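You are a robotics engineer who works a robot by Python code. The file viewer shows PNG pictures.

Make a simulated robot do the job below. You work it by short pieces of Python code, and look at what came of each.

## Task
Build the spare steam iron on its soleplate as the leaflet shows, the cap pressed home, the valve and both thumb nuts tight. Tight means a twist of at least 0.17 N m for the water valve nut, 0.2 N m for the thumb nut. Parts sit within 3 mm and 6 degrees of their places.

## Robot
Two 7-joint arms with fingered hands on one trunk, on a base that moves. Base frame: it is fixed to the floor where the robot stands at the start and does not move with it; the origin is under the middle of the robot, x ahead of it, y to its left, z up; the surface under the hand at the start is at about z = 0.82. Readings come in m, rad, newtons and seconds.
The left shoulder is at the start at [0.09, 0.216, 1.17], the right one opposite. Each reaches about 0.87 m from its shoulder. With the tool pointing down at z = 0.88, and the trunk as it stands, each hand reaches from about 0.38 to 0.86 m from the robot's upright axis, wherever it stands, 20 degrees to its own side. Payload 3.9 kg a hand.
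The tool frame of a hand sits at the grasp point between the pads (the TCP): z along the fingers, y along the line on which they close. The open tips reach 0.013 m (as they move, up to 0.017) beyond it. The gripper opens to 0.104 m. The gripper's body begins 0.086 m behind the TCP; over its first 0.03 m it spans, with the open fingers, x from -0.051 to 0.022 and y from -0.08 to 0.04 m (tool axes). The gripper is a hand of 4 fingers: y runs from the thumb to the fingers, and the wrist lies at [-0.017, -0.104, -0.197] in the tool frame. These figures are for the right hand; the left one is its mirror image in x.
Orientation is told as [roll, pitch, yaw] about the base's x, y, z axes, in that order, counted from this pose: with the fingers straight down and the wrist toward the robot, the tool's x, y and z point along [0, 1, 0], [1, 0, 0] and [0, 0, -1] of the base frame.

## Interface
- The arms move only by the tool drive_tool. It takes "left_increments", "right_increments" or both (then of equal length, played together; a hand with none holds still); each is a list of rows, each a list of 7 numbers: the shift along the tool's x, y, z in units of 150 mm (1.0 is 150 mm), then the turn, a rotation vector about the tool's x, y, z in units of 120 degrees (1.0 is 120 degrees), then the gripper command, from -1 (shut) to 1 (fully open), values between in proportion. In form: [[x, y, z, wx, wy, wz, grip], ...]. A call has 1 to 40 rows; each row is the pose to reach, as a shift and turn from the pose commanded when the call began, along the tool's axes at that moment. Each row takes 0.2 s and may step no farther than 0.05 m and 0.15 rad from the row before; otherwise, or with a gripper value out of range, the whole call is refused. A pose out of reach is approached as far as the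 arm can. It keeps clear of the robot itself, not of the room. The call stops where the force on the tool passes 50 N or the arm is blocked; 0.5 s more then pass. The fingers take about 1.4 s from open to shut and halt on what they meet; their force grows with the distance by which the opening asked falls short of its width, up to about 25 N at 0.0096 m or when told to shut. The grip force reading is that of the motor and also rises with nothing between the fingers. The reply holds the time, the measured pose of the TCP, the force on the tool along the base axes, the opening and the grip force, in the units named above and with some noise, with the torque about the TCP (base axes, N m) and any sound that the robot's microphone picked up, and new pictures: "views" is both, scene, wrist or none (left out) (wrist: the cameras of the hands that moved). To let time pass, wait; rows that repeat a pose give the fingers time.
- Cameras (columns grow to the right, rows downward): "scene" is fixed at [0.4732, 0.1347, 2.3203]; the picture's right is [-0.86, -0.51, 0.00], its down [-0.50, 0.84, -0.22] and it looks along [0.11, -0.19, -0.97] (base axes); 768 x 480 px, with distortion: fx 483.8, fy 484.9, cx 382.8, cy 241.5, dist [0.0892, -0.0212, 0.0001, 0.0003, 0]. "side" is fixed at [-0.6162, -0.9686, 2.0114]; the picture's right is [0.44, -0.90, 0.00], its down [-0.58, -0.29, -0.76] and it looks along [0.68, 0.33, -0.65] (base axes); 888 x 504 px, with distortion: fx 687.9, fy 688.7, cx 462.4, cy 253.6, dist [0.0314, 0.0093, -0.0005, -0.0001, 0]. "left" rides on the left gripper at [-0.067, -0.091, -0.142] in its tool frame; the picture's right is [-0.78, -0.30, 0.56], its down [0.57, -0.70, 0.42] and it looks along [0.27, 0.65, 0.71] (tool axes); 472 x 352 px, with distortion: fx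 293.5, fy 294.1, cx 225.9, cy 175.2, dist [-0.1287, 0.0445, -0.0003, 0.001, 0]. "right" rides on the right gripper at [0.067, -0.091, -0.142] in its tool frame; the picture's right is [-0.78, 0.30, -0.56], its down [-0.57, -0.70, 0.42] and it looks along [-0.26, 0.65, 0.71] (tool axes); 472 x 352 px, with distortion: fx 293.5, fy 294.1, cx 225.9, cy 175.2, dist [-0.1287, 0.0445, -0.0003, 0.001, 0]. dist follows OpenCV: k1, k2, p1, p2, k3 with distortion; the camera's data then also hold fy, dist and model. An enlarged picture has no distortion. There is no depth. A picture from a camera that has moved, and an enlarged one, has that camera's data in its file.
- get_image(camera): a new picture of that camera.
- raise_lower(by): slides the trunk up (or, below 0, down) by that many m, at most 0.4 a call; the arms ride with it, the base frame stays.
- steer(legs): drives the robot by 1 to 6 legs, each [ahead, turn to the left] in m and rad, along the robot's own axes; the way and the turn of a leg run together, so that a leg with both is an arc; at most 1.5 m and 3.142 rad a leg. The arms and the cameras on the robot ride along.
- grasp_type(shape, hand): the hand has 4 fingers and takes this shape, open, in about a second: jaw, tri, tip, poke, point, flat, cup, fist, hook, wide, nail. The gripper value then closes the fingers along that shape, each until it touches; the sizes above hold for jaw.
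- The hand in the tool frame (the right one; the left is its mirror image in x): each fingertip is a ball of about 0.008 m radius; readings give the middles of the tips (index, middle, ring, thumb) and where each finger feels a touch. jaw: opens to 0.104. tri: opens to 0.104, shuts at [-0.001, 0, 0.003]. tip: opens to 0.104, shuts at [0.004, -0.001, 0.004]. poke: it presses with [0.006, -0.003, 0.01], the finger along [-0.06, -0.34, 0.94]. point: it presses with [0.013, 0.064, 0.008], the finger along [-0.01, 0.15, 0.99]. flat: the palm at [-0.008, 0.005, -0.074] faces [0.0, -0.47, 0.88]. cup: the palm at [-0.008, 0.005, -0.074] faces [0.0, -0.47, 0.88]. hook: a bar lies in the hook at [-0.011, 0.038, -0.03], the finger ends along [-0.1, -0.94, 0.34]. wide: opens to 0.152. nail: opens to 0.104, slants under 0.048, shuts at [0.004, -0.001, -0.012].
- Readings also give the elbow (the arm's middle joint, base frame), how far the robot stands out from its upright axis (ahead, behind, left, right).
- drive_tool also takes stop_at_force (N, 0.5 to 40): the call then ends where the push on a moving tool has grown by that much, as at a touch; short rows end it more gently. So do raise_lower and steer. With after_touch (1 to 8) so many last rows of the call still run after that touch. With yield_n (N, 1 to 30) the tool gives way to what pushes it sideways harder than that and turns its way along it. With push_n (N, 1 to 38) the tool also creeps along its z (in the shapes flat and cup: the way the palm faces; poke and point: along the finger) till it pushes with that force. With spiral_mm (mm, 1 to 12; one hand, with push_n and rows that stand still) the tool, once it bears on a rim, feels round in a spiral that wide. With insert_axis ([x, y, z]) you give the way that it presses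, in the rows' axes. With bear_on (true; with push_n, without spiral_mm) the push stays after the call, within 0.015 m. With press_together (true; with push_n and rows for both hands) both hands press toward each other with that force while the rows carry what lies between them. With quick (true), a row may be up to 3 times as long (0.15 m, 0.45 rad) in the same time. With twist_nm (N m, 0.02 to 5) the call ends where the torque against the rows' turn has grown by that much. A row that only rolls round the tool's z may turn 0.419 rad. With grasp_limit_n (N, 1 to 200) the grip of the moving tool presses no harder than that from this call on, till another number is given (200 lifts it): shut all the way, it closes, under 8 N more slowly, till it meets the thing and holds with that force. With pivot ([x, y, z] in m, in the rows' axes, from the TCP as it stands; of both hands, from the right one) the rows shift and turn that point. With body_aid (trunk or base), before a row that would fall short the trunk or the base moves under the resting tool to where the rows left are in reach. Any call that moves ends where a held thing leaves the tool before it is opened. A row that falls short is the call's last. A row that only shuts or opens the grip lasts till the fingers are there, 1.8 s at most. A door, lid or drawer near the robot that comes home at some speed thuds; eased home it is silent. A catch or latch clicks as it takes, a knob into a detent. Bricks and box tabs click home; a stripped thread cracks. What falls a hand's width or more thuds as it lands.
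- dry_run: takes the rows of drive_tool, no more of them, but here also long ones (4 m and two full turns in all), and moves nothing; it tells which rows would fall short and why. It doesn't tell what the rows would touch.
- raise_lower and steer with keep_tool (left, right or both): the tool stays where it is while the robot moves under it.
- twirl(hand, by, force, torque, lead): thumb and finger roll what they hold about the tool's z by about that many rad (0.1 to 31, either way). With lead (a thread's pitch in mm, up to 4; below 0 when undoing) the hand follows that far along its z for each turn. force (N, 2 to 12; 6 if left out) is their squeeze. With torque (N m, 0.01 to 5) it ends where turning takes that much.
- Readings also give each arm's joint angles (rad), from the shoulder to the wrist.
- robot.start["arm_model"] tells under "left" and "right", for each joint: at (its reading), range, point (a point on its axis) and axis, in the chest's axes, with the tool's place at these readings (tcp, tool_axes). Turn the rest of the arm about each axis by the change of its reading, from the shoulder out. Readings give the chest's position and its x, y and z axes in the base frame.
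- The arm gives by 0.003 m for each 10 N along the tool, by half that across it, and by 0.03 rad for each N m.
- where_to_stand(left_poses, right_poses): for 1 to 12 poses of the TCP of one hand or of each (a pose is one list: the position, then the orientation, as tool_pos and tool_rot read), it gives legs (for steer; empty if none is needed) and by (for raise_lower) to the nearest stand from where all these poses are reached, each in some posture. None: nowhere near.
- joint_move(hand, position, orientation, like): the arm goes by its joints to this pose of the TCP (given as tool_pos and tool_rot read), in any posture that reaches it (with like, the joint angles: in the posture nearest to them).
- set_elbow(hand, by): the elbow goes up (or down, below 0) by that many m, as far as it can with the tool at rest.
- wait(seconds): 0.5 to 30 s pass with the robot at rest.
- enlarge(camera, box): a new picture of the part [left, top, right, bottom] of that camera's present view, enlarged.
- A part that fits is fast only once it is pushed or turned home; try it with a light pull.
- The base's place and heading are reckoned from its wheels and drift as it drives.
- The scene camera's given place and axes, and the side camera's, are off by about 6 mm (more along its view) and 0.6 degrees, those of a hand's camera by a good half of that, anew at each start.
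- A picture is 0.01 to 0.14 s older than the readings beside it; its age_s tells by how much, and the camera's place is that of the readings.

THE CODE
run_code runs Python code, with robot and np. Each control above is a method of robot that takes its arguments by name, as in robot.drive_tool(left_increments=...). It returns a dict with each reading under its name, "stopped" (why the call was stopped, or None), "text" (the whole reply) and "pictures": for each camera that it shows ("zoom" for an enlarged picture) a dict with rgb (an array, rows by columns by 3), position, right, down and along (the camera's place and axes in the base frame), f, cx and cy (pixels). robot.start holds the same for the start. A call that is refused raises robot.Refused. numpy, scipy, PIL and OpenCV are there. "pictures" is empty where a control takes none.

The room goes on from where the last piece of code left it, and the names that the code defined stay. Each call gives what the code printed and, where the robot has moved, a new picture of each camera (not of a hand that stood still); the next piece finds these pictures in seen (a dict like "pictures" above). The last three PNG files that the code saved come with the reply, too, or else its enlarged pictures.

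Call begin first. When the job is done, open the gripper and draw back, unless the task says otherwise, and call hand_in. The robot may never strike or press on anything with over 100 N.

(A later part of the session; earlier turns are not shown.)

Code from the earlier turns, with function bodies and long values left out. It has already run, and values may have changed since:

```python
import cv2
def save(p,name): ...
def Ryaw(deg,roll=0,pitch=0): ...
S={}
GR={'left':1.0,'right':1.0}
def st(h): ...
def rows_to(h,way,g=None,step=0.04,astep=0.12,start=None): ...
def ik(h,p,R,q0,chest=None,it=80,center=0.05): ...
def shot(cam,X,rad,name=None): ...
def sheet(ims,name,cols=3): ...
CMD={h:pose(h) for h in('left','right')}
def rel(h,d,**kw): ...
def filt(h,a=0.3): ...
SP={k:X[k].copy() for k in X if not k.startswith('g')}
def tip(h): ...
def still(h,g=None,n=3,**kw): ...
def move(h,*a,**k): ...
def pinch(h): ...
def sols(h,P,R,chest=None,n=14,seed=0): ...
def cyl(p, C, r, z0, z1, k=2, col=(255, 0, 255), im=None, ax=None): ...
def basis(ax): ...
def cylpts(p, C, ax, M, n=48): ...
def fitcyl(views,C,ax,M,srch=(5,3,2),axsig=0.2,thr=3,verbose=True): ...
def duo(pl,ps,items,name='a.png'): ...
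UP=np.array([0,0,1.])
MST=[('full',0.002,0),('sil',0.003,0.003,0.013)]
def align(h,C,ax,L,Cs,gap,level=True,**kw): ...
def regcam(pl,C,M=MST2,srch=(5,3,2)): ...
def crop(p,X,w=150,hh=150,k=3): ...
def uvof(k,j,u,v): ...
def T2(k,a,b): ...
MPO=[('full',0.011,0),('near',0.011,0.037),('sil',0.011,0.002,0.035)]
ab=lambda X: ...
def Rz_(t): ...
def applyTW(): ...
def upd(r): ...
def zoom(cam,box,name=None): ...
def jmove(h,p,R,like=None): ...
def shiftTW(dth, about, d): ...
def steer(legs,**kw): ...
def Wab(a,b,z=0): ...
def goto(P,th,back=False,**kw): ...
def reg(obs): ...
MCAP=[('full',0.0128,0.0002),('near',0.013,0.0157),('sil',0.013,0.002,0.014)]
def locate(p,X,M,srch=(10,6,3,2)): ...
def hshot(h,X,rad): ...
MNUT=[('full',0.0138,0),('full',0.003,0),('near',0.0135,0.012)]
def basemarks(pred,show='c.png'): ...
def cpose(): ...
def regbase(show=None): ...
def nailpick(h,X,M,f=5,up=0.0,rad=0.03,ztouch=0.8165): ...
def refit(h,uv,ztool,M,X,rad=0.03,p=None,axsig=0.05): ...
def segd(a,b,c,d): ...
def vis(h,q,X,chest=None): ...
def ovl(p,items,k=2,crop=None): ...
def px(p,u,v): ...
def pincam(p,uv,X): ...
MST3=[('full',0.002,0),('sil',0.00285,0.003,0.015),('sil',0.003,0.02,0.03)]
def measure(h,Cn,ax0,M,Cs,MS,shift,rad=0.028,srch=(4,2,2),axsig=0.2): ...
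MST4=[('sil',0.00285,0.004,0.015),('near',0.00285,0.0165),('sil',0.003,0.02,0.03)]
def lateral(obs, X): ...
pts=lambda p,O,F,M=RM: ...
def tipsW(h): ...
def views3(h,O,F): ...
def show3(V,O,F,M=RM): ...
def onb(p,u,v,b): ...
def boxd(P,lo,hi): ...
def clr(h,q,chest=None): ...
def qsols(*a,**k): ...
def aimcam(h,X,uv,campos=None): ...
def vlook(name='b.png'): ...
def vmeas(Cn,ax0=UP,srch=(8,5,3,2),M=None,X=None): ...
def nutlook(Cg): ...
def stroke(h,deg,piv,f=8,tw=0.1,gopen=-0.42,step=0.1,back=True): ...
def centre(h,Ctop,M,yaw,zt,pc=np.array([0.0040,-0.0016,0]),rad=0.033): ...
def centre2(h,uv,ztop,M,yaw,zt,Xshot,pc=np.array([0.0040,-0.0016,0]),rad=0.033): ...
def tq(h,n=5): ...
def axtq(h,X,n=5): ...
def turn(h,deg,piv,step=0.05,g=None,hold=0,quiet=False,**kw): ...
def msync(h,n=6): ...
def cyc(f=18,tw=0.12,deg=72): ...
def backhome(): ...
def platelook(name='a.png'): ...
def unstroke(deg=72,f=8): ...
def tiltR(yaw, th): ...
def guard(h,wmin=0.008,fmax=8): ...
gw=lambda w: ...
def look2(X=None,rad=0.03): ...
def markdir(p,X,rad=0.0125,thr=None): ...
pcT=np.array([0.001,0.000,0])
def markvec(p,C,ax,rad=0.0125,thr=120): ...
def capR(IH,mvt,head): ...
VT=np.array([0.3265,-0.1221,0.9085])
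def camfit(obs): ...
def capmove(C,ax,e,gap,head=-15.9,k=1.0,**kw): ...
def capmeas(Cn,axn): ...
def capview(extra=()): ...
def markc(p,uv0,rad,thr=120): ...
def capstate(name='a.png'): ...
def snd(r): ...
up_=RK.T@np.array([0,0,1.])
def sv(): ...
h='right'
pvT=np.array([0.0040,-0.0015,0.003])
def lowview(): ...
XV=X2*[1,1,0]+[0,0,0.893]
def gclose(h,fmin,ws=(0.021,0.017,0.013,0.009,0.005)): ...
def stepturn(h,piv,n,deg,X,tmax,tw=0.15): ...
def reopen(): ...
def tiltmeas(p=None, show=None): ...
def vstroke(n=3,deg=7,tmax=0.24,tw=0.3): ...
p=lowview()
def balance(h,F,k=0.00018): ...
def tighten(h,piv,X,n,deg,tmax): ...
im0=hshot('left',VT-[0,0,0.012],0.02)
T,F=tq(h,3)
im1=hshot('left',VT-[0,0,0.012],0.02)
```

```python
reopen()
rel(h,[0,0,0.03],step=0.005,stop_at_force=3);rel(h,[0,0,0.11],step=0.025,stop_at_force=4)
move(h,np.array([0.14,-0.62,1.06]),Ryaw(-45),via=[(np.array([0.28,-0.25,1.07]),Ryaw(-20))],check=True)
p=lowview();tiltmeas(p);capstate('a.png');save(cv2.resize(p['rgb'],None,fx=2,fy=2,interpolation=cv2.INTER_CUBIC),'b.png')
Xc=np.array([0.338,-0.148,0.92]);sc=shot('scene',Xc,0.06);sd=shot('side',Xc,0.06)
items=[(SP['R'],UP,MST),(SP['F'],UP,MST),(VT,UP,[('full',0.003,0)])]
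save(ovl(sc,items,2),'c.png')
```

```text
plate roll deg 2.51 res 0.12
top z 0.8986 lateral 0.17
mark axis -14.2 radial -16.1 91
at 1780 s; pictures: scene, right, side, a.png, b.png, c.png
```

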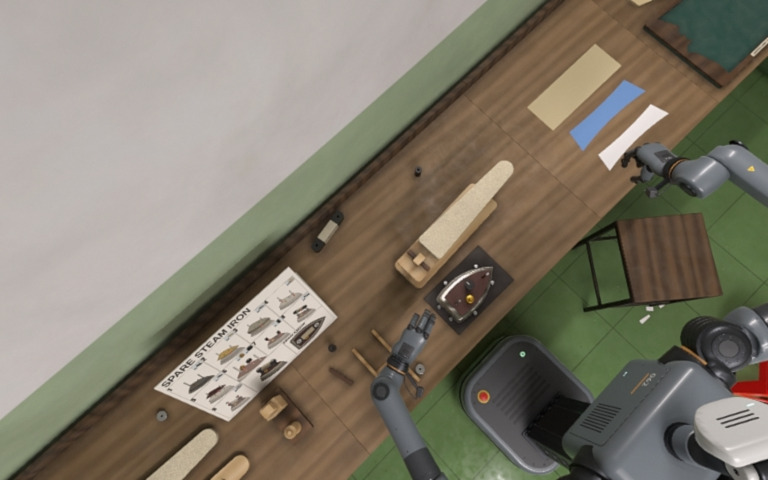

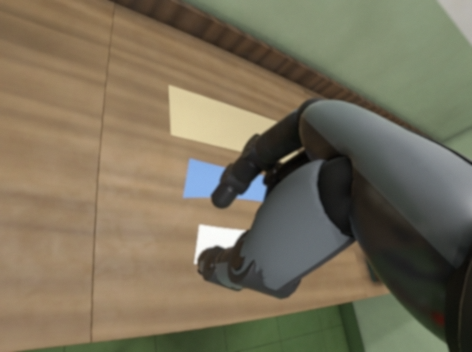

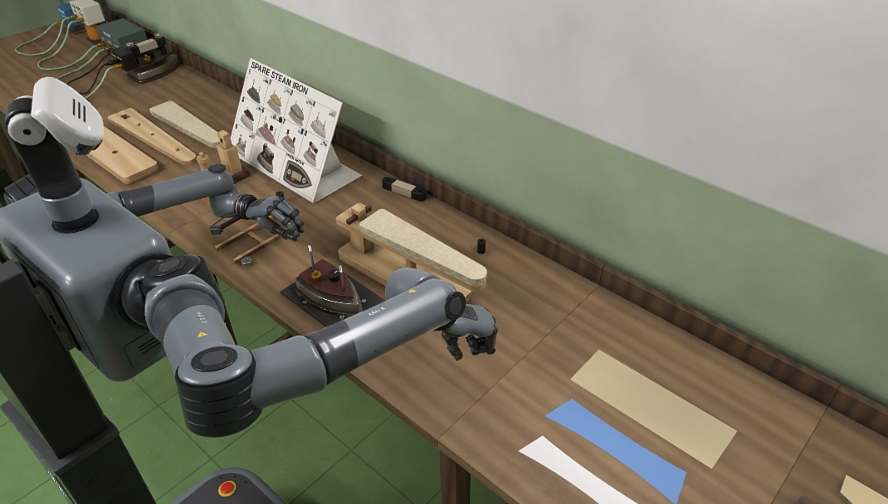

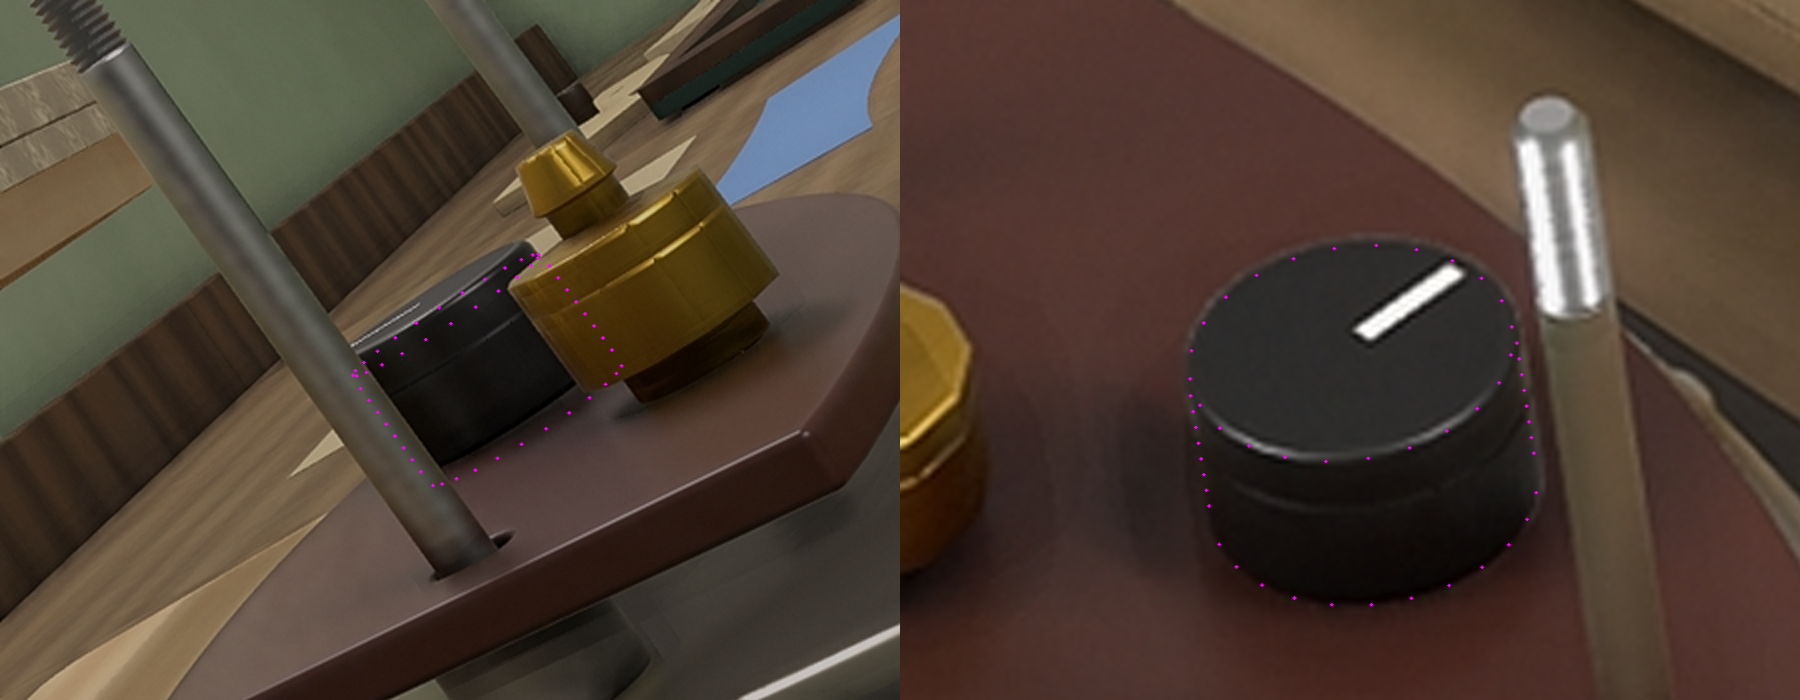

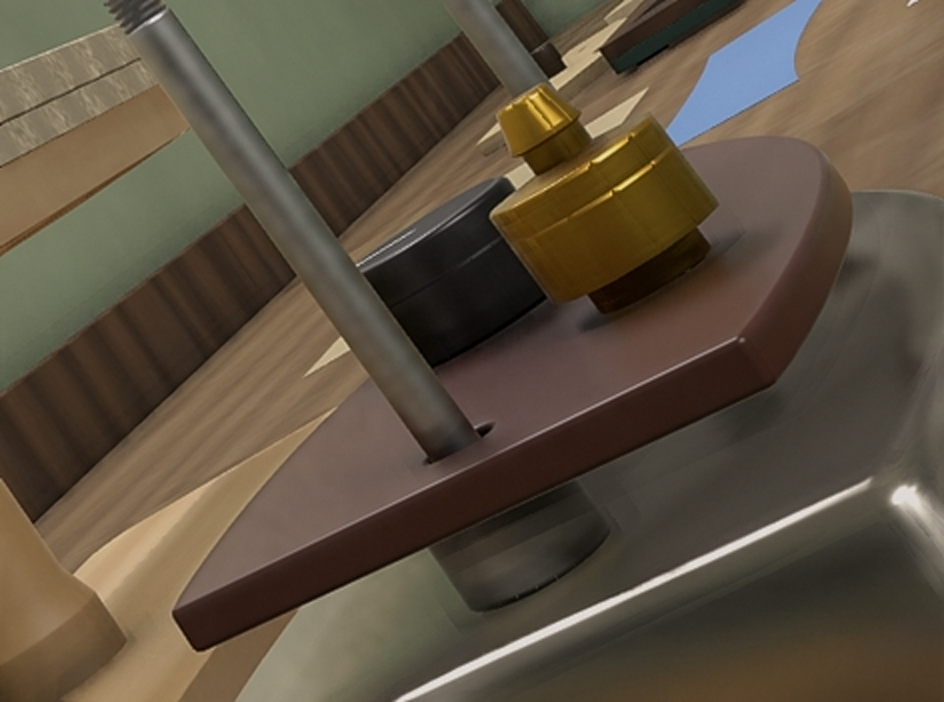

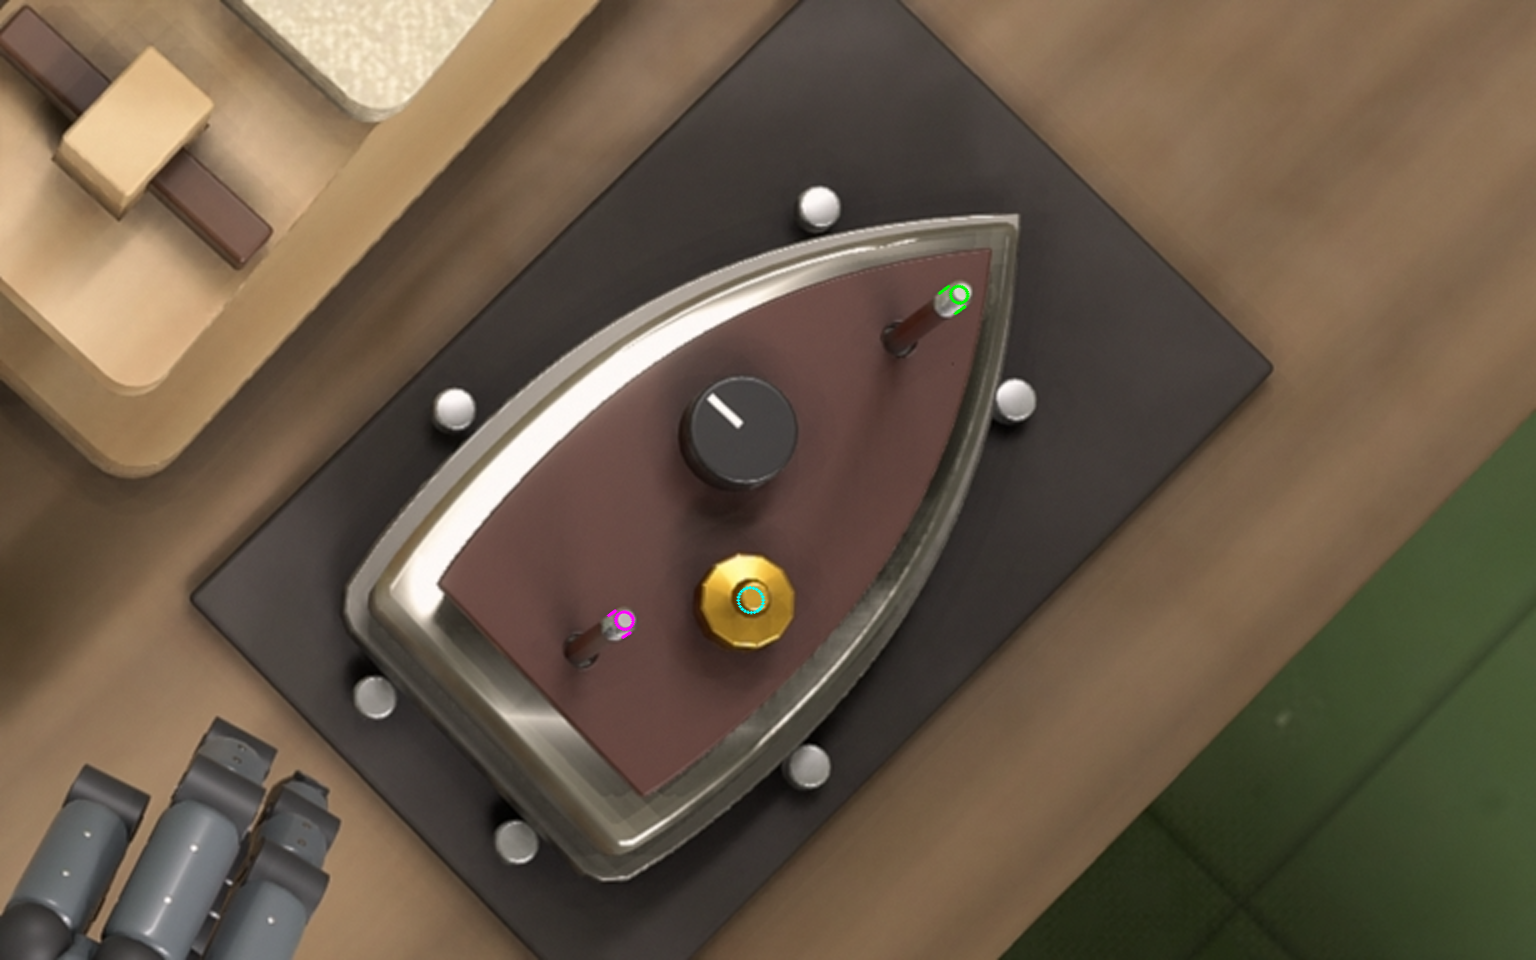

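```python
h='left';msync(h,2)
move(h,np.array([0.405,-0.01,1.05]),tiltR(-88,30),step=0.03,check=True)
r=upd(robot.grasp_type(shape='poke',hand='left'));GR[h]=-1;still(h,g=-1,n=3);tip(h)
RK=tiltR(-35,20);bl=np.array([-0.0065,0.001,0.003]);CT=np.r_[SP['P'][:2],0.8987]
pK=CT+[0,0,0.008]-RK@bl+[-0.001,0.0005,0]
move(h,pK+[0,0,0.14],RK,step=0.03,check=True);filt(h,0.5);r=move(h,pK+[0,0,0.008],RK,step=0.008,stop_at_force=3);st(h);tip(h);print(clr(h,S['left_joint angles']))
pl=hshot(h,CT,0.03);ps=shot('side',CT+[0,0,0.005],0.025);b_=CMD[h][0]+RK@np.array(S['left_fingertips'][0])
duo(pl,ps,[(CT,UP,MCAP),(b_,UP,[('full',0.008,0)])])
```

```text
msync [ 0.4044 -0.0091  0.9231] [ -0.29 -56.15 -87.77]
 tips [[-0.0067, 0.0, 0.0029], [0.0105, -0.0021, -0.0459], [0.0296, -0.0067, -0.0528], [-0.0072, -0.004, -0.0389]] touch None
left pos [ 0.3477 -0.1517  0.9173] rpy [  0.23 -20.   -35.  ] F [-0.1, -0.4, -0.1] T [0.01, -0.01, 0.01] w 0.0 gf 0.1 stop None
 tips [[-0.0067, 0.0, 0.0029], [0.0105, -0.0021, -0.0459], [0.0296, -0.0067, -0.0528], [-0.0072, -0.004, -0.0389]] touch None
{'board': 0.176, 'studs': 0.075, 'table': 0.155, 'leaflet': 0.396}
at 1793 s; pictures: scene, left, side, a.png
```

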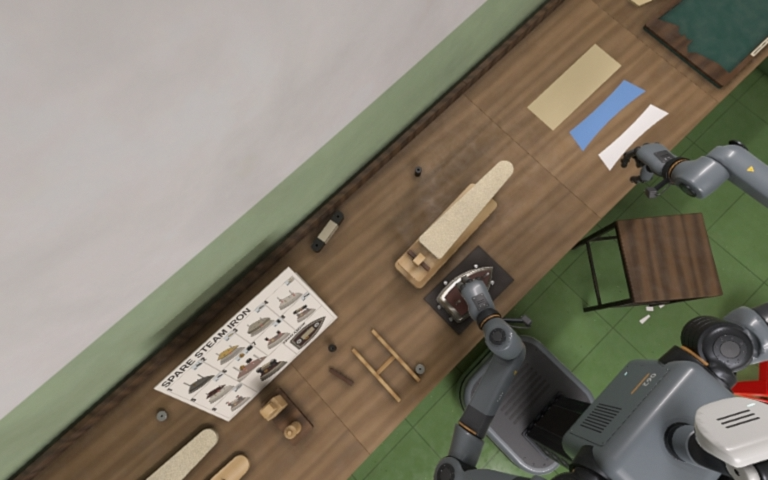

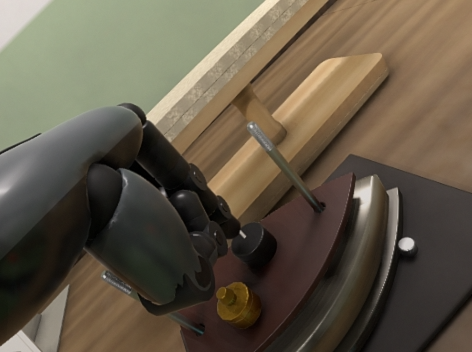

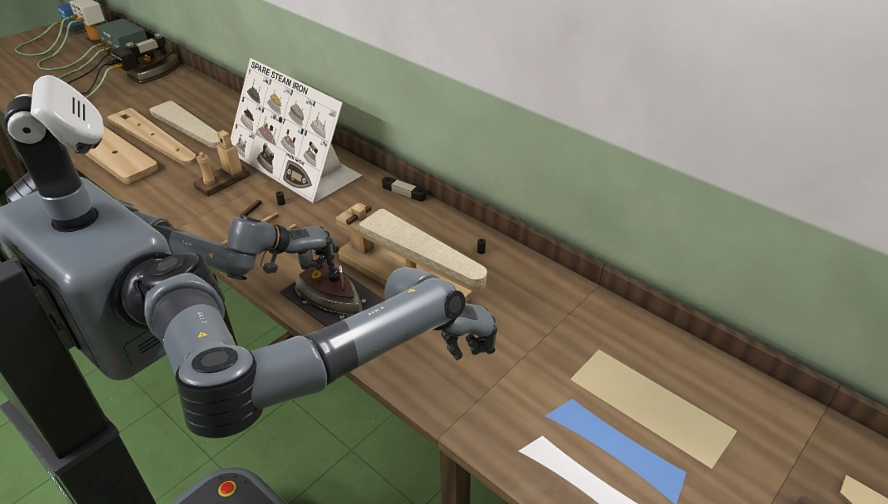

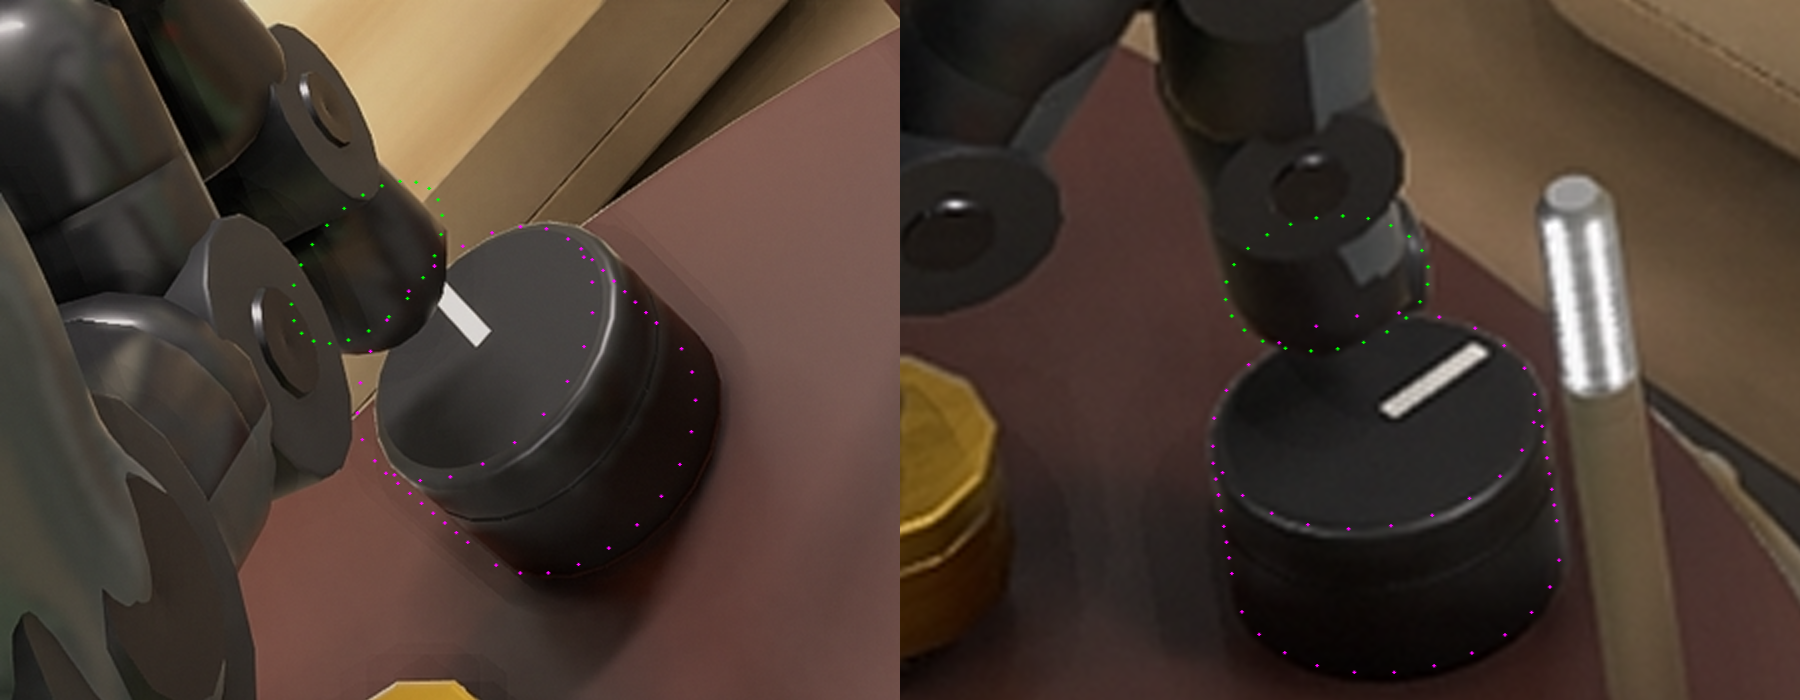

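```python
rel(h,[0.0016,-0.0028,0]);r=rel(h,[0,0,-0.013],step=0.001,stop_at_force=2.5);st(h)
tot=0
for f in (12,24,31,36):
    F=np.array(S['left_ft_force']);d=RK.T@(F*[1,1,0]*0.0003)/0.15
    r=upd(robot.drive_tool(left_increments=[[*map(float,d*min(1,(i+1)/3)),0,0,0,-1] for i in range(8)],push_n=f));print(f,np.array(S['left_tool_pos']),S['left_ft_force'],S.get('left_touch'),snd(r),r['stopped'])
    if r['stopped'] or abs(np.array(S['left_ft_force'])[:2]).max()>9:break
im1=sv()
r=upd(robot.drive_tool(left_increments=[[*map(float,up_*0.0035*(i+1)/0.15),0,0,0,-1] for i in range(11)]));msync(h,2)
capstate('b.png');save(im1,'a.png')
```

```text
STOPPED stopped in row 14 (left hand): the force on the tool changed by as much as was asked; the commanded pose now lies on the row's line, as far along as the tool got
left pos [ 0.3487 -0.1552  0.908 ] rpy [  0.17 -20.   -35.29] F [-0.2, 0.7, 2.5] T [-0.04, -0.02, 0.02] w 0.0 gf 0.1 stop stopped in row 14 (left hand): the force on the tool changed by as much as was asked; the commanded pose now lies on the row's line, as far along as the tool got
12 [ 0.3504 -0.1542  0.9071] [1.5, 0.5, 12.0] [[-0.0109, 0.003, 0.0116], None, None, None] [] None
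24 [ 0.3492 -0.1544  0.9072] [1.7, 1.9, 25.3] [[-0.0113, 0.003, 0.011], None, None, None] [] None
31 [ 0.3493 -0.1543  0.9069] [0.3, 1.7, 31.4] [[-0.011, 0.0026, 0.0104], None, None, None] [] None
36 [ 0.3481 -0.1545  0.907 ] [-3.2, 3.9, 35.5] [[-0.0107, 0.0039, 0.011], None, None, None] [] None
msync [ 0.3528 -0.1505  0.9207] [  0.17 -19.88 -35.18]
top z 0.8986 lateral 0.11
mark axis -14.1 radial -16.0 83
at 1807 s; pictures: scene, left, side, b.png, a.png
```

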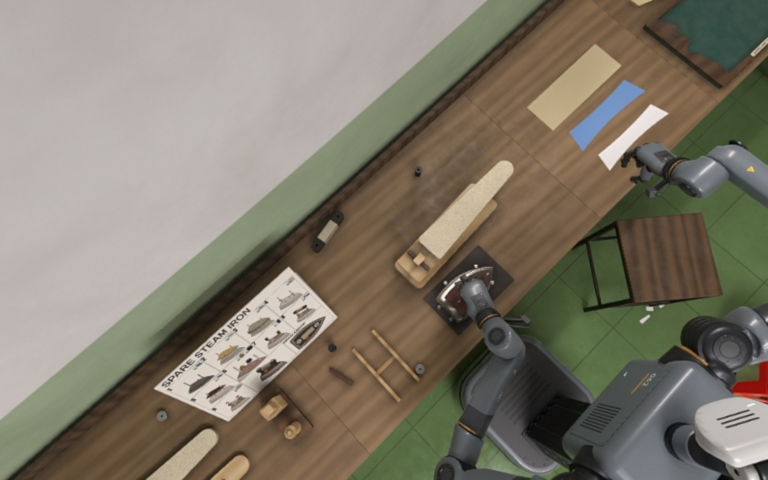

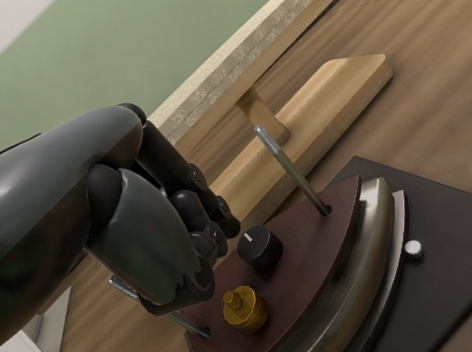

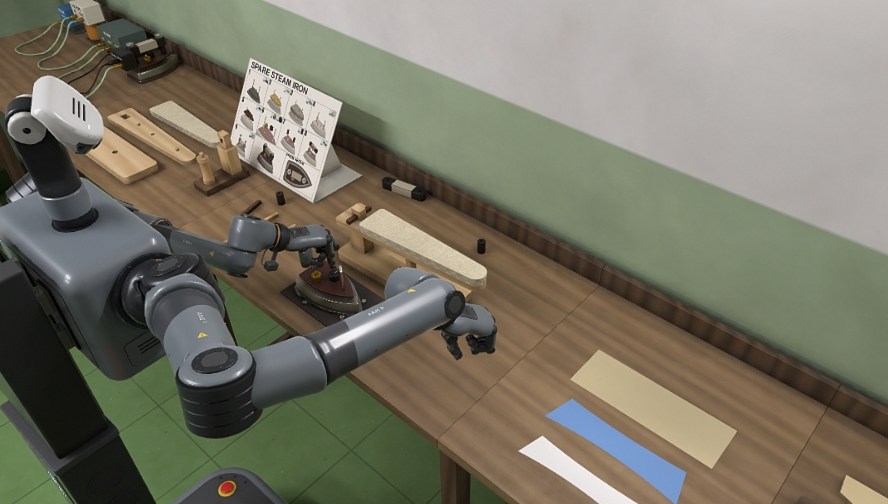

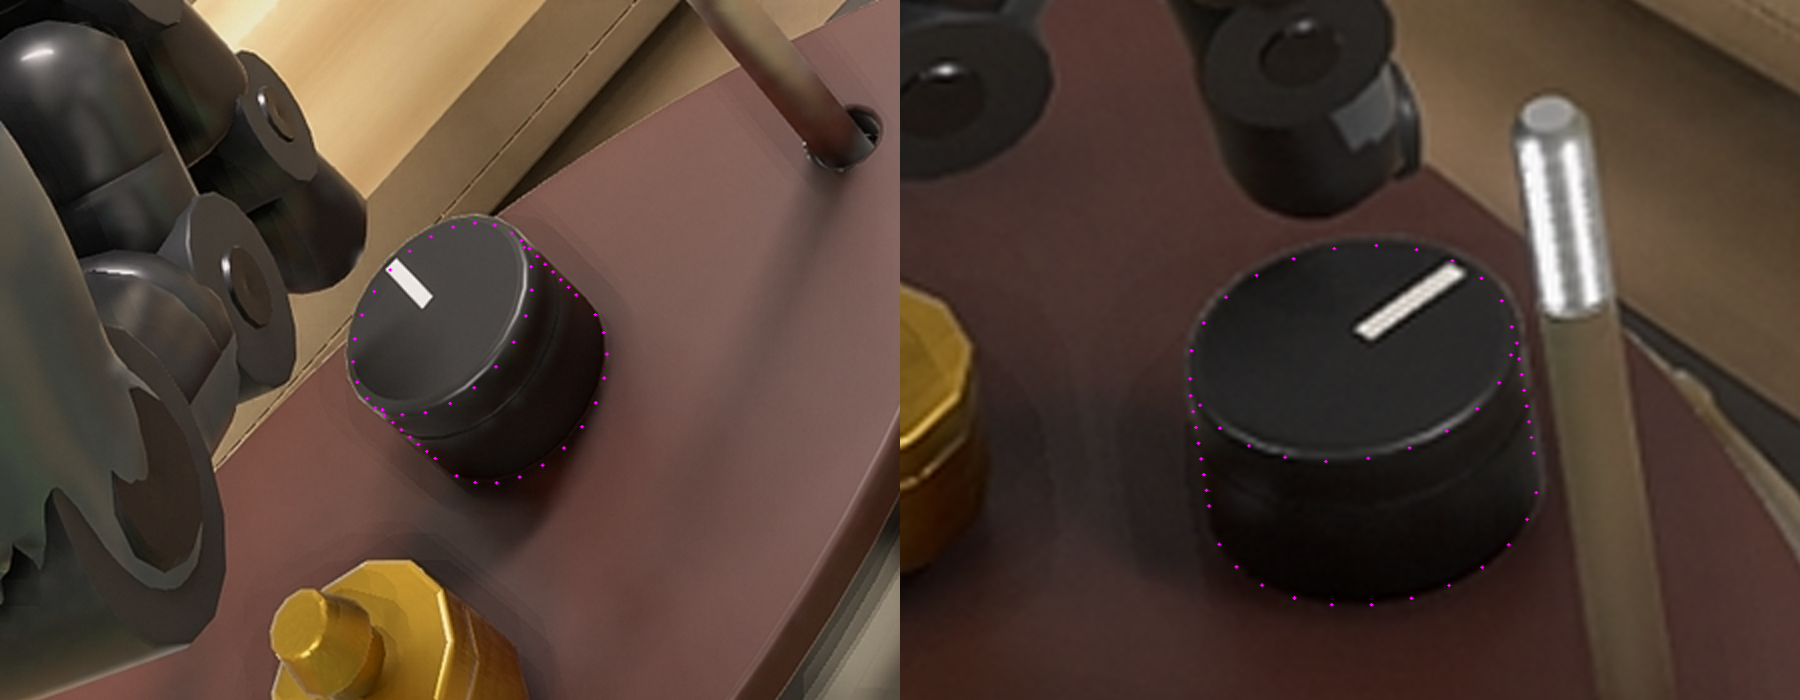

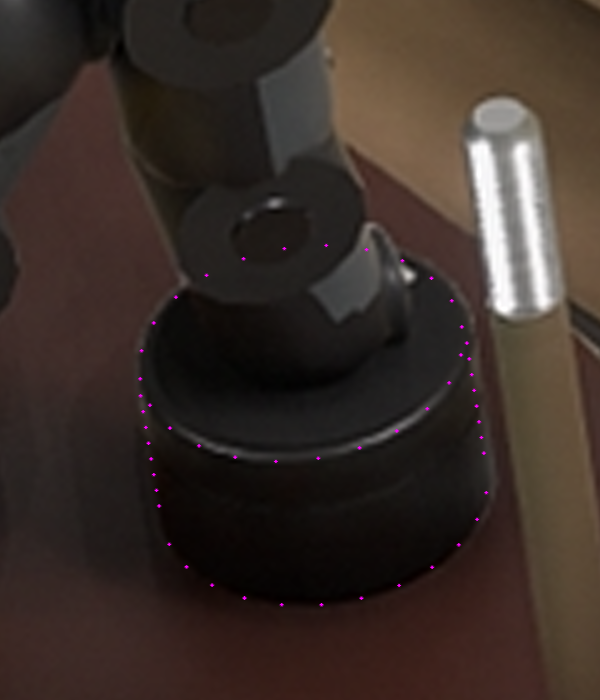

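```python
rel(h,[0,0,0.13],step=0.025)
r=upd(robot.grasp_type(shape='tri',hand='left'));GR[h]=1
post2=np.array([0.6019,0.2013,0.8561]);Rg=Ryaw(-15)
way=[(np.array([0.42,-0.02,1.06]),Ryaw(-25)),(np.array([0.58,0.19,1.0]),Rg)]
rows=rows_to(h,way+[(np.r_[post2[:2],0.85],Rg)],-0.2,0.04,0.12,start=CMD[h]);print(len(rows),robot.dry_run(left_increments=rows)['text'][:300])
move(h,*way[1],g=-0.2,via=way[:1],check=True);st(h);print(S['left_joint angles'],clr(h,S['left_joint angles']))
q,e,m=ik(h,np.r_[post2[:2],0.85],Rg,np.array(S['left_joint angles']),None,it=100);print(q.round(2),e,m,clr(h,q))
p=hshot(h,post2,0.08);save(ovl(p,[(post2,UP,MPO)]),'a.png')
```

```text
15 every row is in reach
left fingertips at the last pose, as now bent (base frame): [[0.657, 0.158, 0.846], [0.666, 0.18, 0.846], [0.606, 0.216, 0.903], [0.547, 0.201, 0.849]]
off by [-4.42 -1.66  0.9 ]
left pos [0.5756 0.1883 1.0009] rpy [ -0.11   0.   -14.89] F [-0.3, 0.2, -0.2] T [-0.02, 0.01, 0.0] w 0.0408 gf 0.0 stop None
[0.475, 1.065, -0.365, 1.737, 0.878, -1.183, 0.496] {'board': 0.252, 'studs': 0.296, 'table': 0.273, 'leaflet': 0.133}
[ 0.5   0.96 -0.64  1.4   0.81 -0.81  0.46] 3.87531079614393e-16 1.1144971606035226 {'board': 0.21, 'studs': 0.264, 'table': 0.136, 'leaflet': 0.106}
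at 1814 s; pictures: scene, left, side, a.png
```

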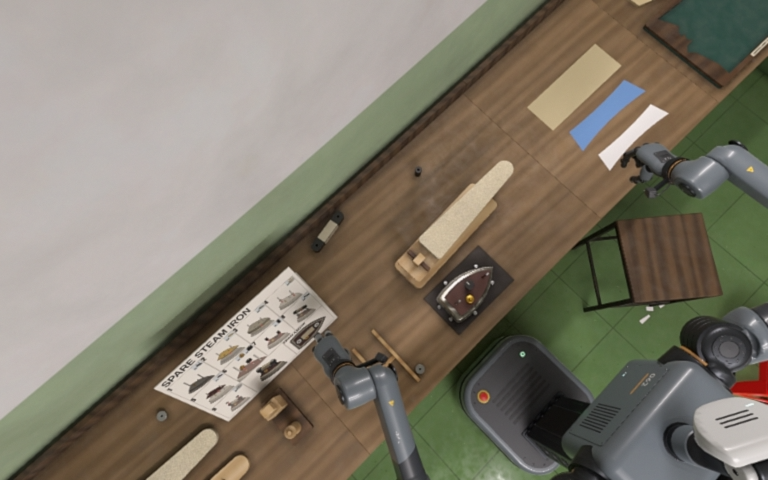

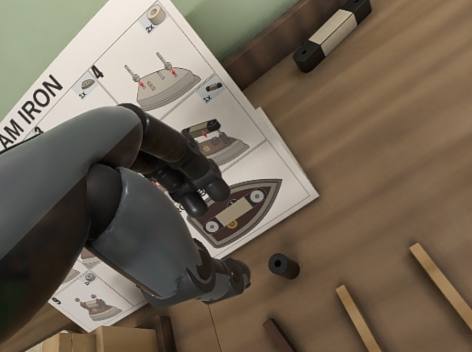

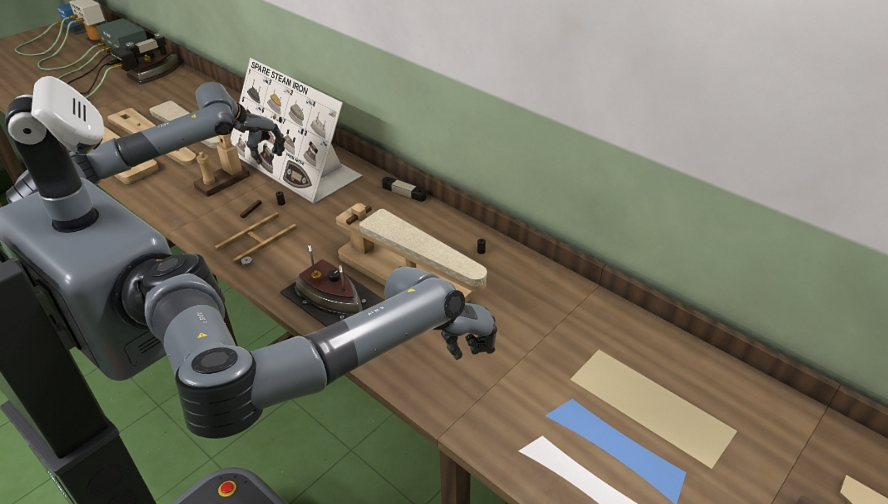

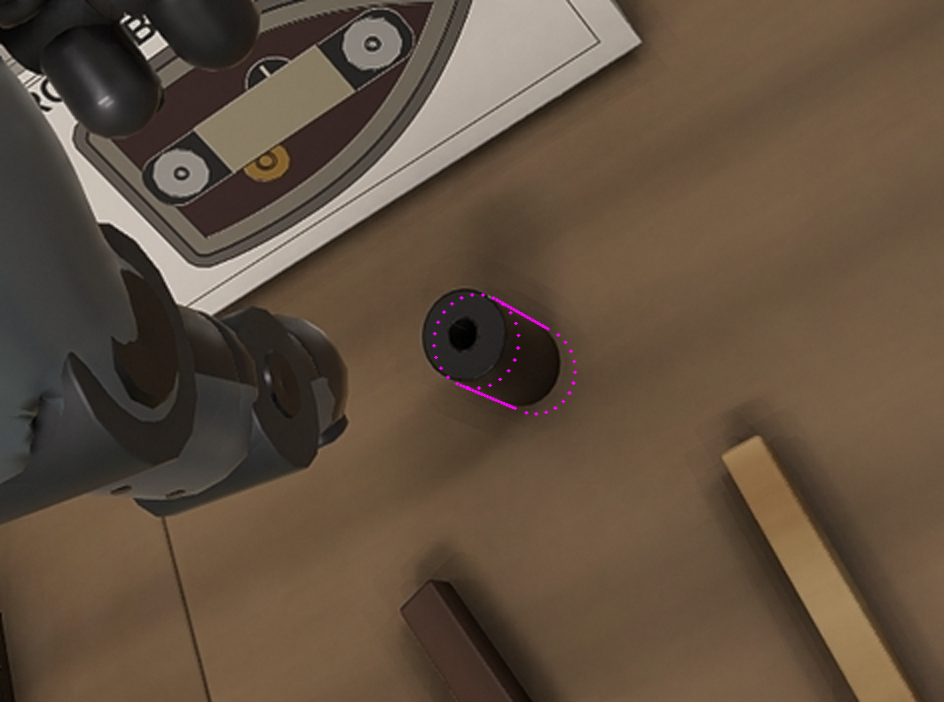

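```python
import time
st('left'); st('right')
print(CMD, GR)
print(post2, SP)
```

```text
left pos [0.5756 0.1883 1.0009] rpy [ -0.11   0.   -14.89] F [-0.3, 0.2, -0.2] T [-0.02, 0.01, 0.0] w 0.0408 gf 0.0 stop None
right pos [ 0.1398 -0.618   1.0584] rpy [  0.23   0.17 -45.03] F [-0.5, -0.2, 0.3] T [-0.02, 0.03, 0.03] w 0.0282 gf 0.0 stop None
{'left': (array([0.58, 0.19, 1.  ]), array([[ 0.2588,  0.9659,  0.    ],
       [ 0.9659, -0.2588,  0.    ],
       [ 0.    ,  0.    , -1.    ]])), 'right': (array([ 0.14, -0.62,  1.06]), array([[ 0.7071,  0.7071,  0.    ],
       [ 0.7071, -0.7071,  0.    ],
       [ 0.    ,  0.    , -1.    ]]))} {'left': -0.2, 'right': -0.46}
[0.6019 0.2013 0.8561] {'F': array([ 0.3237, -0.201 ,  0.9585]), 'P': array([ 0.347 , -0.1587,  0.8919]), 'R': array([ 0.3544, -0.0939,  0.9582]), 'V': array([ 0.3265, -0.1228,  0.8933]), 'fL': array([ 0.3517, -0.2337,  0.8345]), 'fR': array([ 0.2851, -0.2152,  0.834 ]), 'mL': array([ 0.407 , -0.1399,  0.8345]), 'mR': array([ 0.2864, -0.106 ,  0.8343]), 'rL': array([ 0.3888, -0.0655,  0.8341]), 'rR': array([ 0.3407, -0.052 ,  0.8343])}
at 1814 s; pictures: none, as the robot has not moved
```

```python
print(MPO,MNUT,MST,MST3,MST4)
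h='left';msync(h)
pa=zoom('scene',[0,0,768,480]);pb=zoom('side',[0,0,888,504]);p=hshot(h,post2,0.05)
save(pa['rgb'],'a.png');save(pb['rgb'],'b.png');save(ovl(p,[(post2,UP,MPO)],2),'c.png')
```

```text
[('full', 0.011, 0), ('near', 0.011, 0.037), ('sil', 0.011, 0.002, 0.035)] [('full', 0.0138, 0), ('full', 0.003, 0), ('near', 0.0135, 0.012)] [('full', 0.002, 0), ('sil', 0.003, 0.003, 0.013)] [('full', 0.002, 0), ('sil', 0.00285, 0.003, 0.015), ('sil', 0.003, 0.02, 0.03)] [('sil', 0.00285, 0.004, 0.015), ('near', 0.00285, 0.0165), ('sil', 0.003, 0.02, 0.03)]
msync [0.5756 0.1886 0.9997] [  0.     0.   -14.89]
at 1816 s; pictures: scene, side, a.png, b.png, c.png
```

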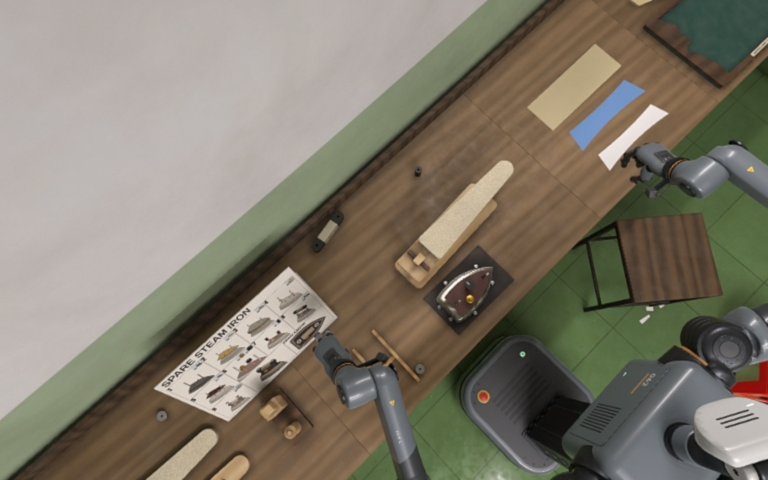

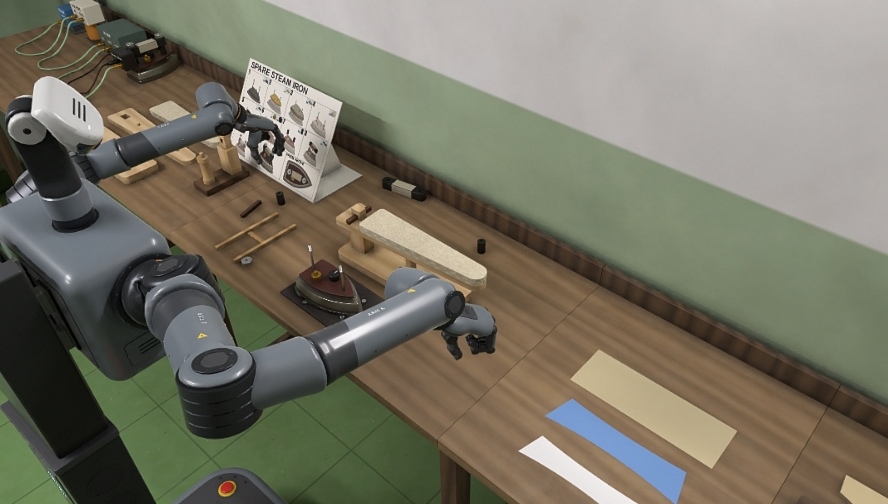

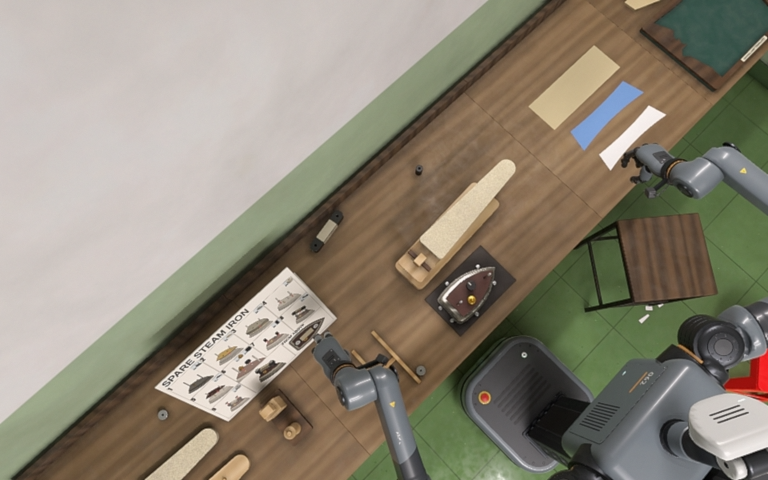

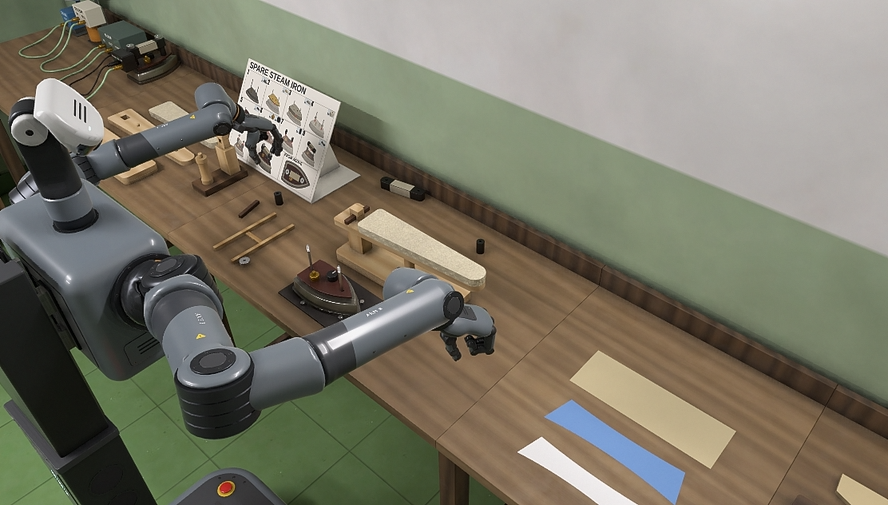

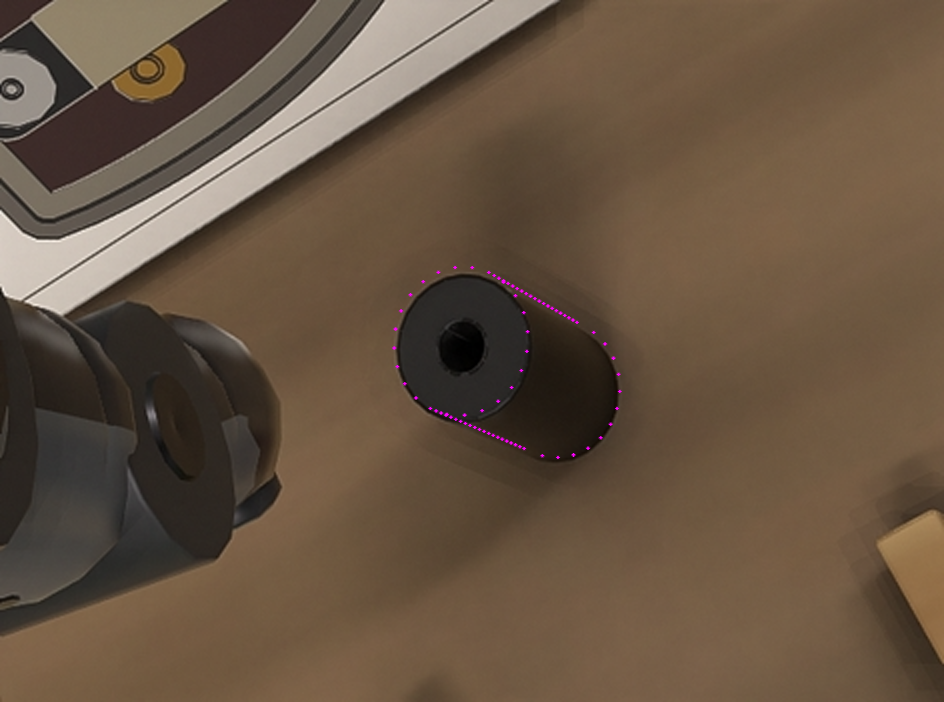

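```python
MPO=[('full',0.011,0),('near',0.011,0.0355),('sil',0.011,0.002,0.034)]
X=locate(p,post2,MPO,srch=(3,2,2));print(X,(X-post2)*1000,pcT)
R=Ryaw(-15);off=np.array([0.001,0,0])
move(h,np.r_[X[:2],0.90]-R@off,R,check=True);msync(h,4)
p=hshot(h,X,0.04);X2=locate(p,X,MPO,srch=(4,3,2));print(X2,(X2-X)*1000)
tip(h)
save(ovl(p,[(X2,UP,MPO)],2),'a.png')
```

```text
[0.6009 0.2017 0.8561] [-0.9967  0.4452  0.    ] [0.001 0.    0.   ]
off by [ 3.8755 -0.8293  1.6   ]
msync [0.6045 0.2    0.9015] [  0.     0.   -14.89]
[0.6016 0.2007 0.8561] [ 0.7071 -1.0664  0.    ]
 tips [[-0.0087, 0.0275, 0.0038], [0.0108, 0.0294, 0.0045], [0.0293, -0.007, -0.0543], [0.0002, -0.0286, 0.0025]] touch None
at 1819 s; pictures: scene, left, side, a.png
```

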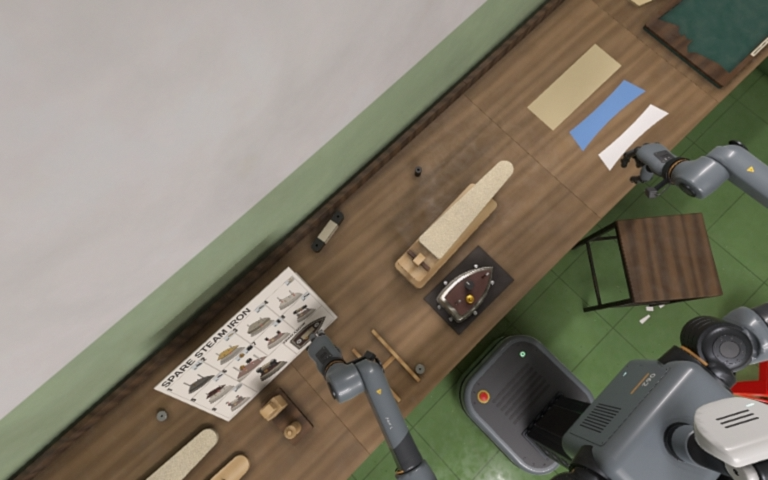

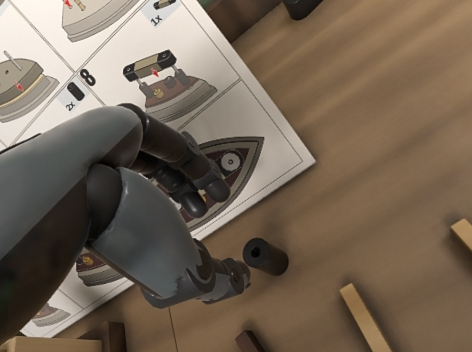

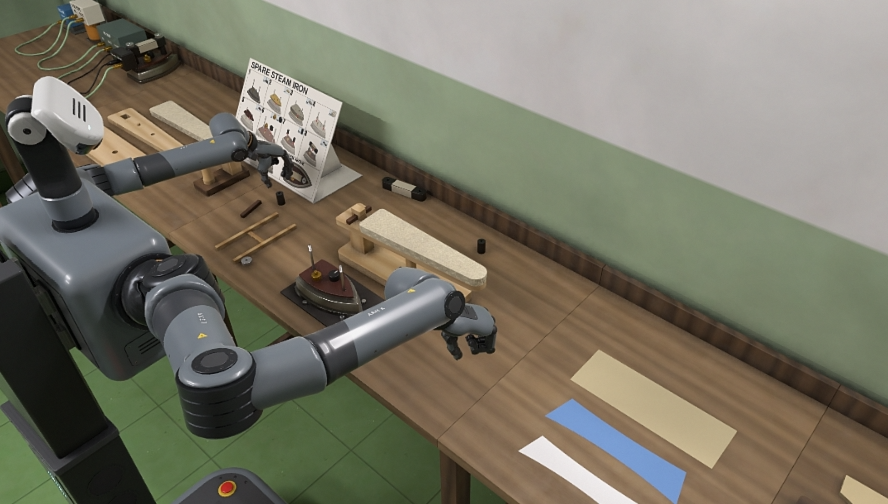

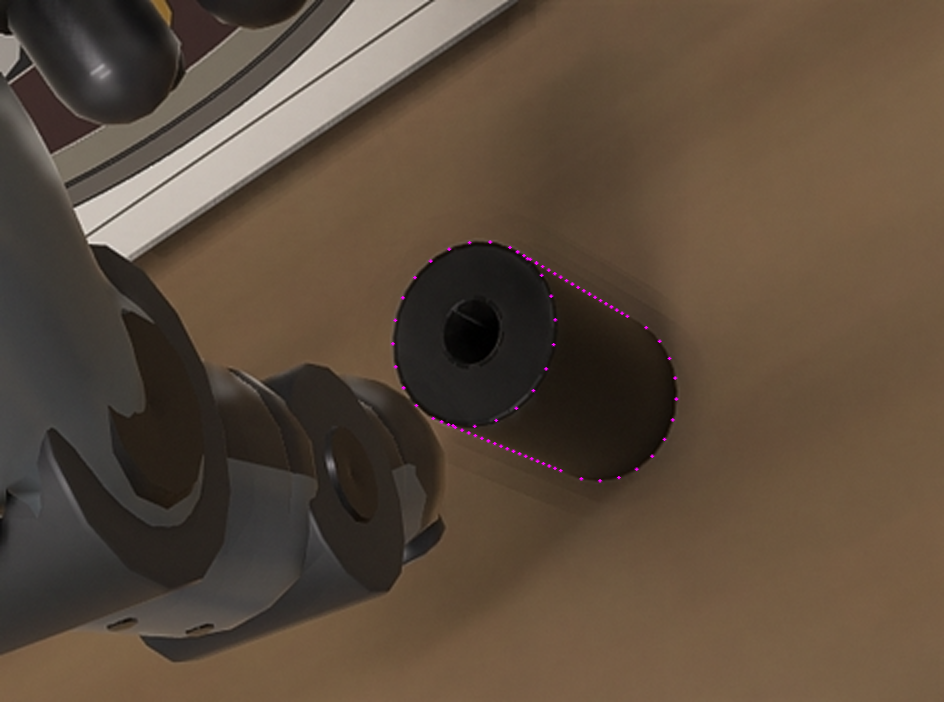

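```python
print(ab(X2))
off=np.array([0.001,0.0007,0])
move(h,np.r_[X2[:2],0.875]-R@off,R,step=0.01);st(h)
move(h,np.r_[X2[:2],0.850]-R@off,R,step=0.008,stop_at_force=4);msync(h,5)
p=hshot(h,X2,0.04);X3=locate(p,X2,MPO,srch=(3,2,2));print(X3,'in tool',(CMD[h][1].T@(X3-CMD[h][0])*1000).round(2))
save(ovl(p,[(X3,UP,MPO)],2),'a.png')
```

```text
[-0.3501  0.159 ]
left pos [0.6002 0.2015 0.8754] rpy [  0.     0.   -14.89] F [0.5, 1.0, -0.3] T [0.0, 0.0, 0.01] w 0.0408 gf 0.0 stop None
msync [0.5994 0.2    0.849 ] [  0.     0.   -14.89]
[0.6013 0.2006 0.8561] in tool [ 1.07  1.65 -7.14]
at 1823 s; pictures: scene, left, side, a.png
```

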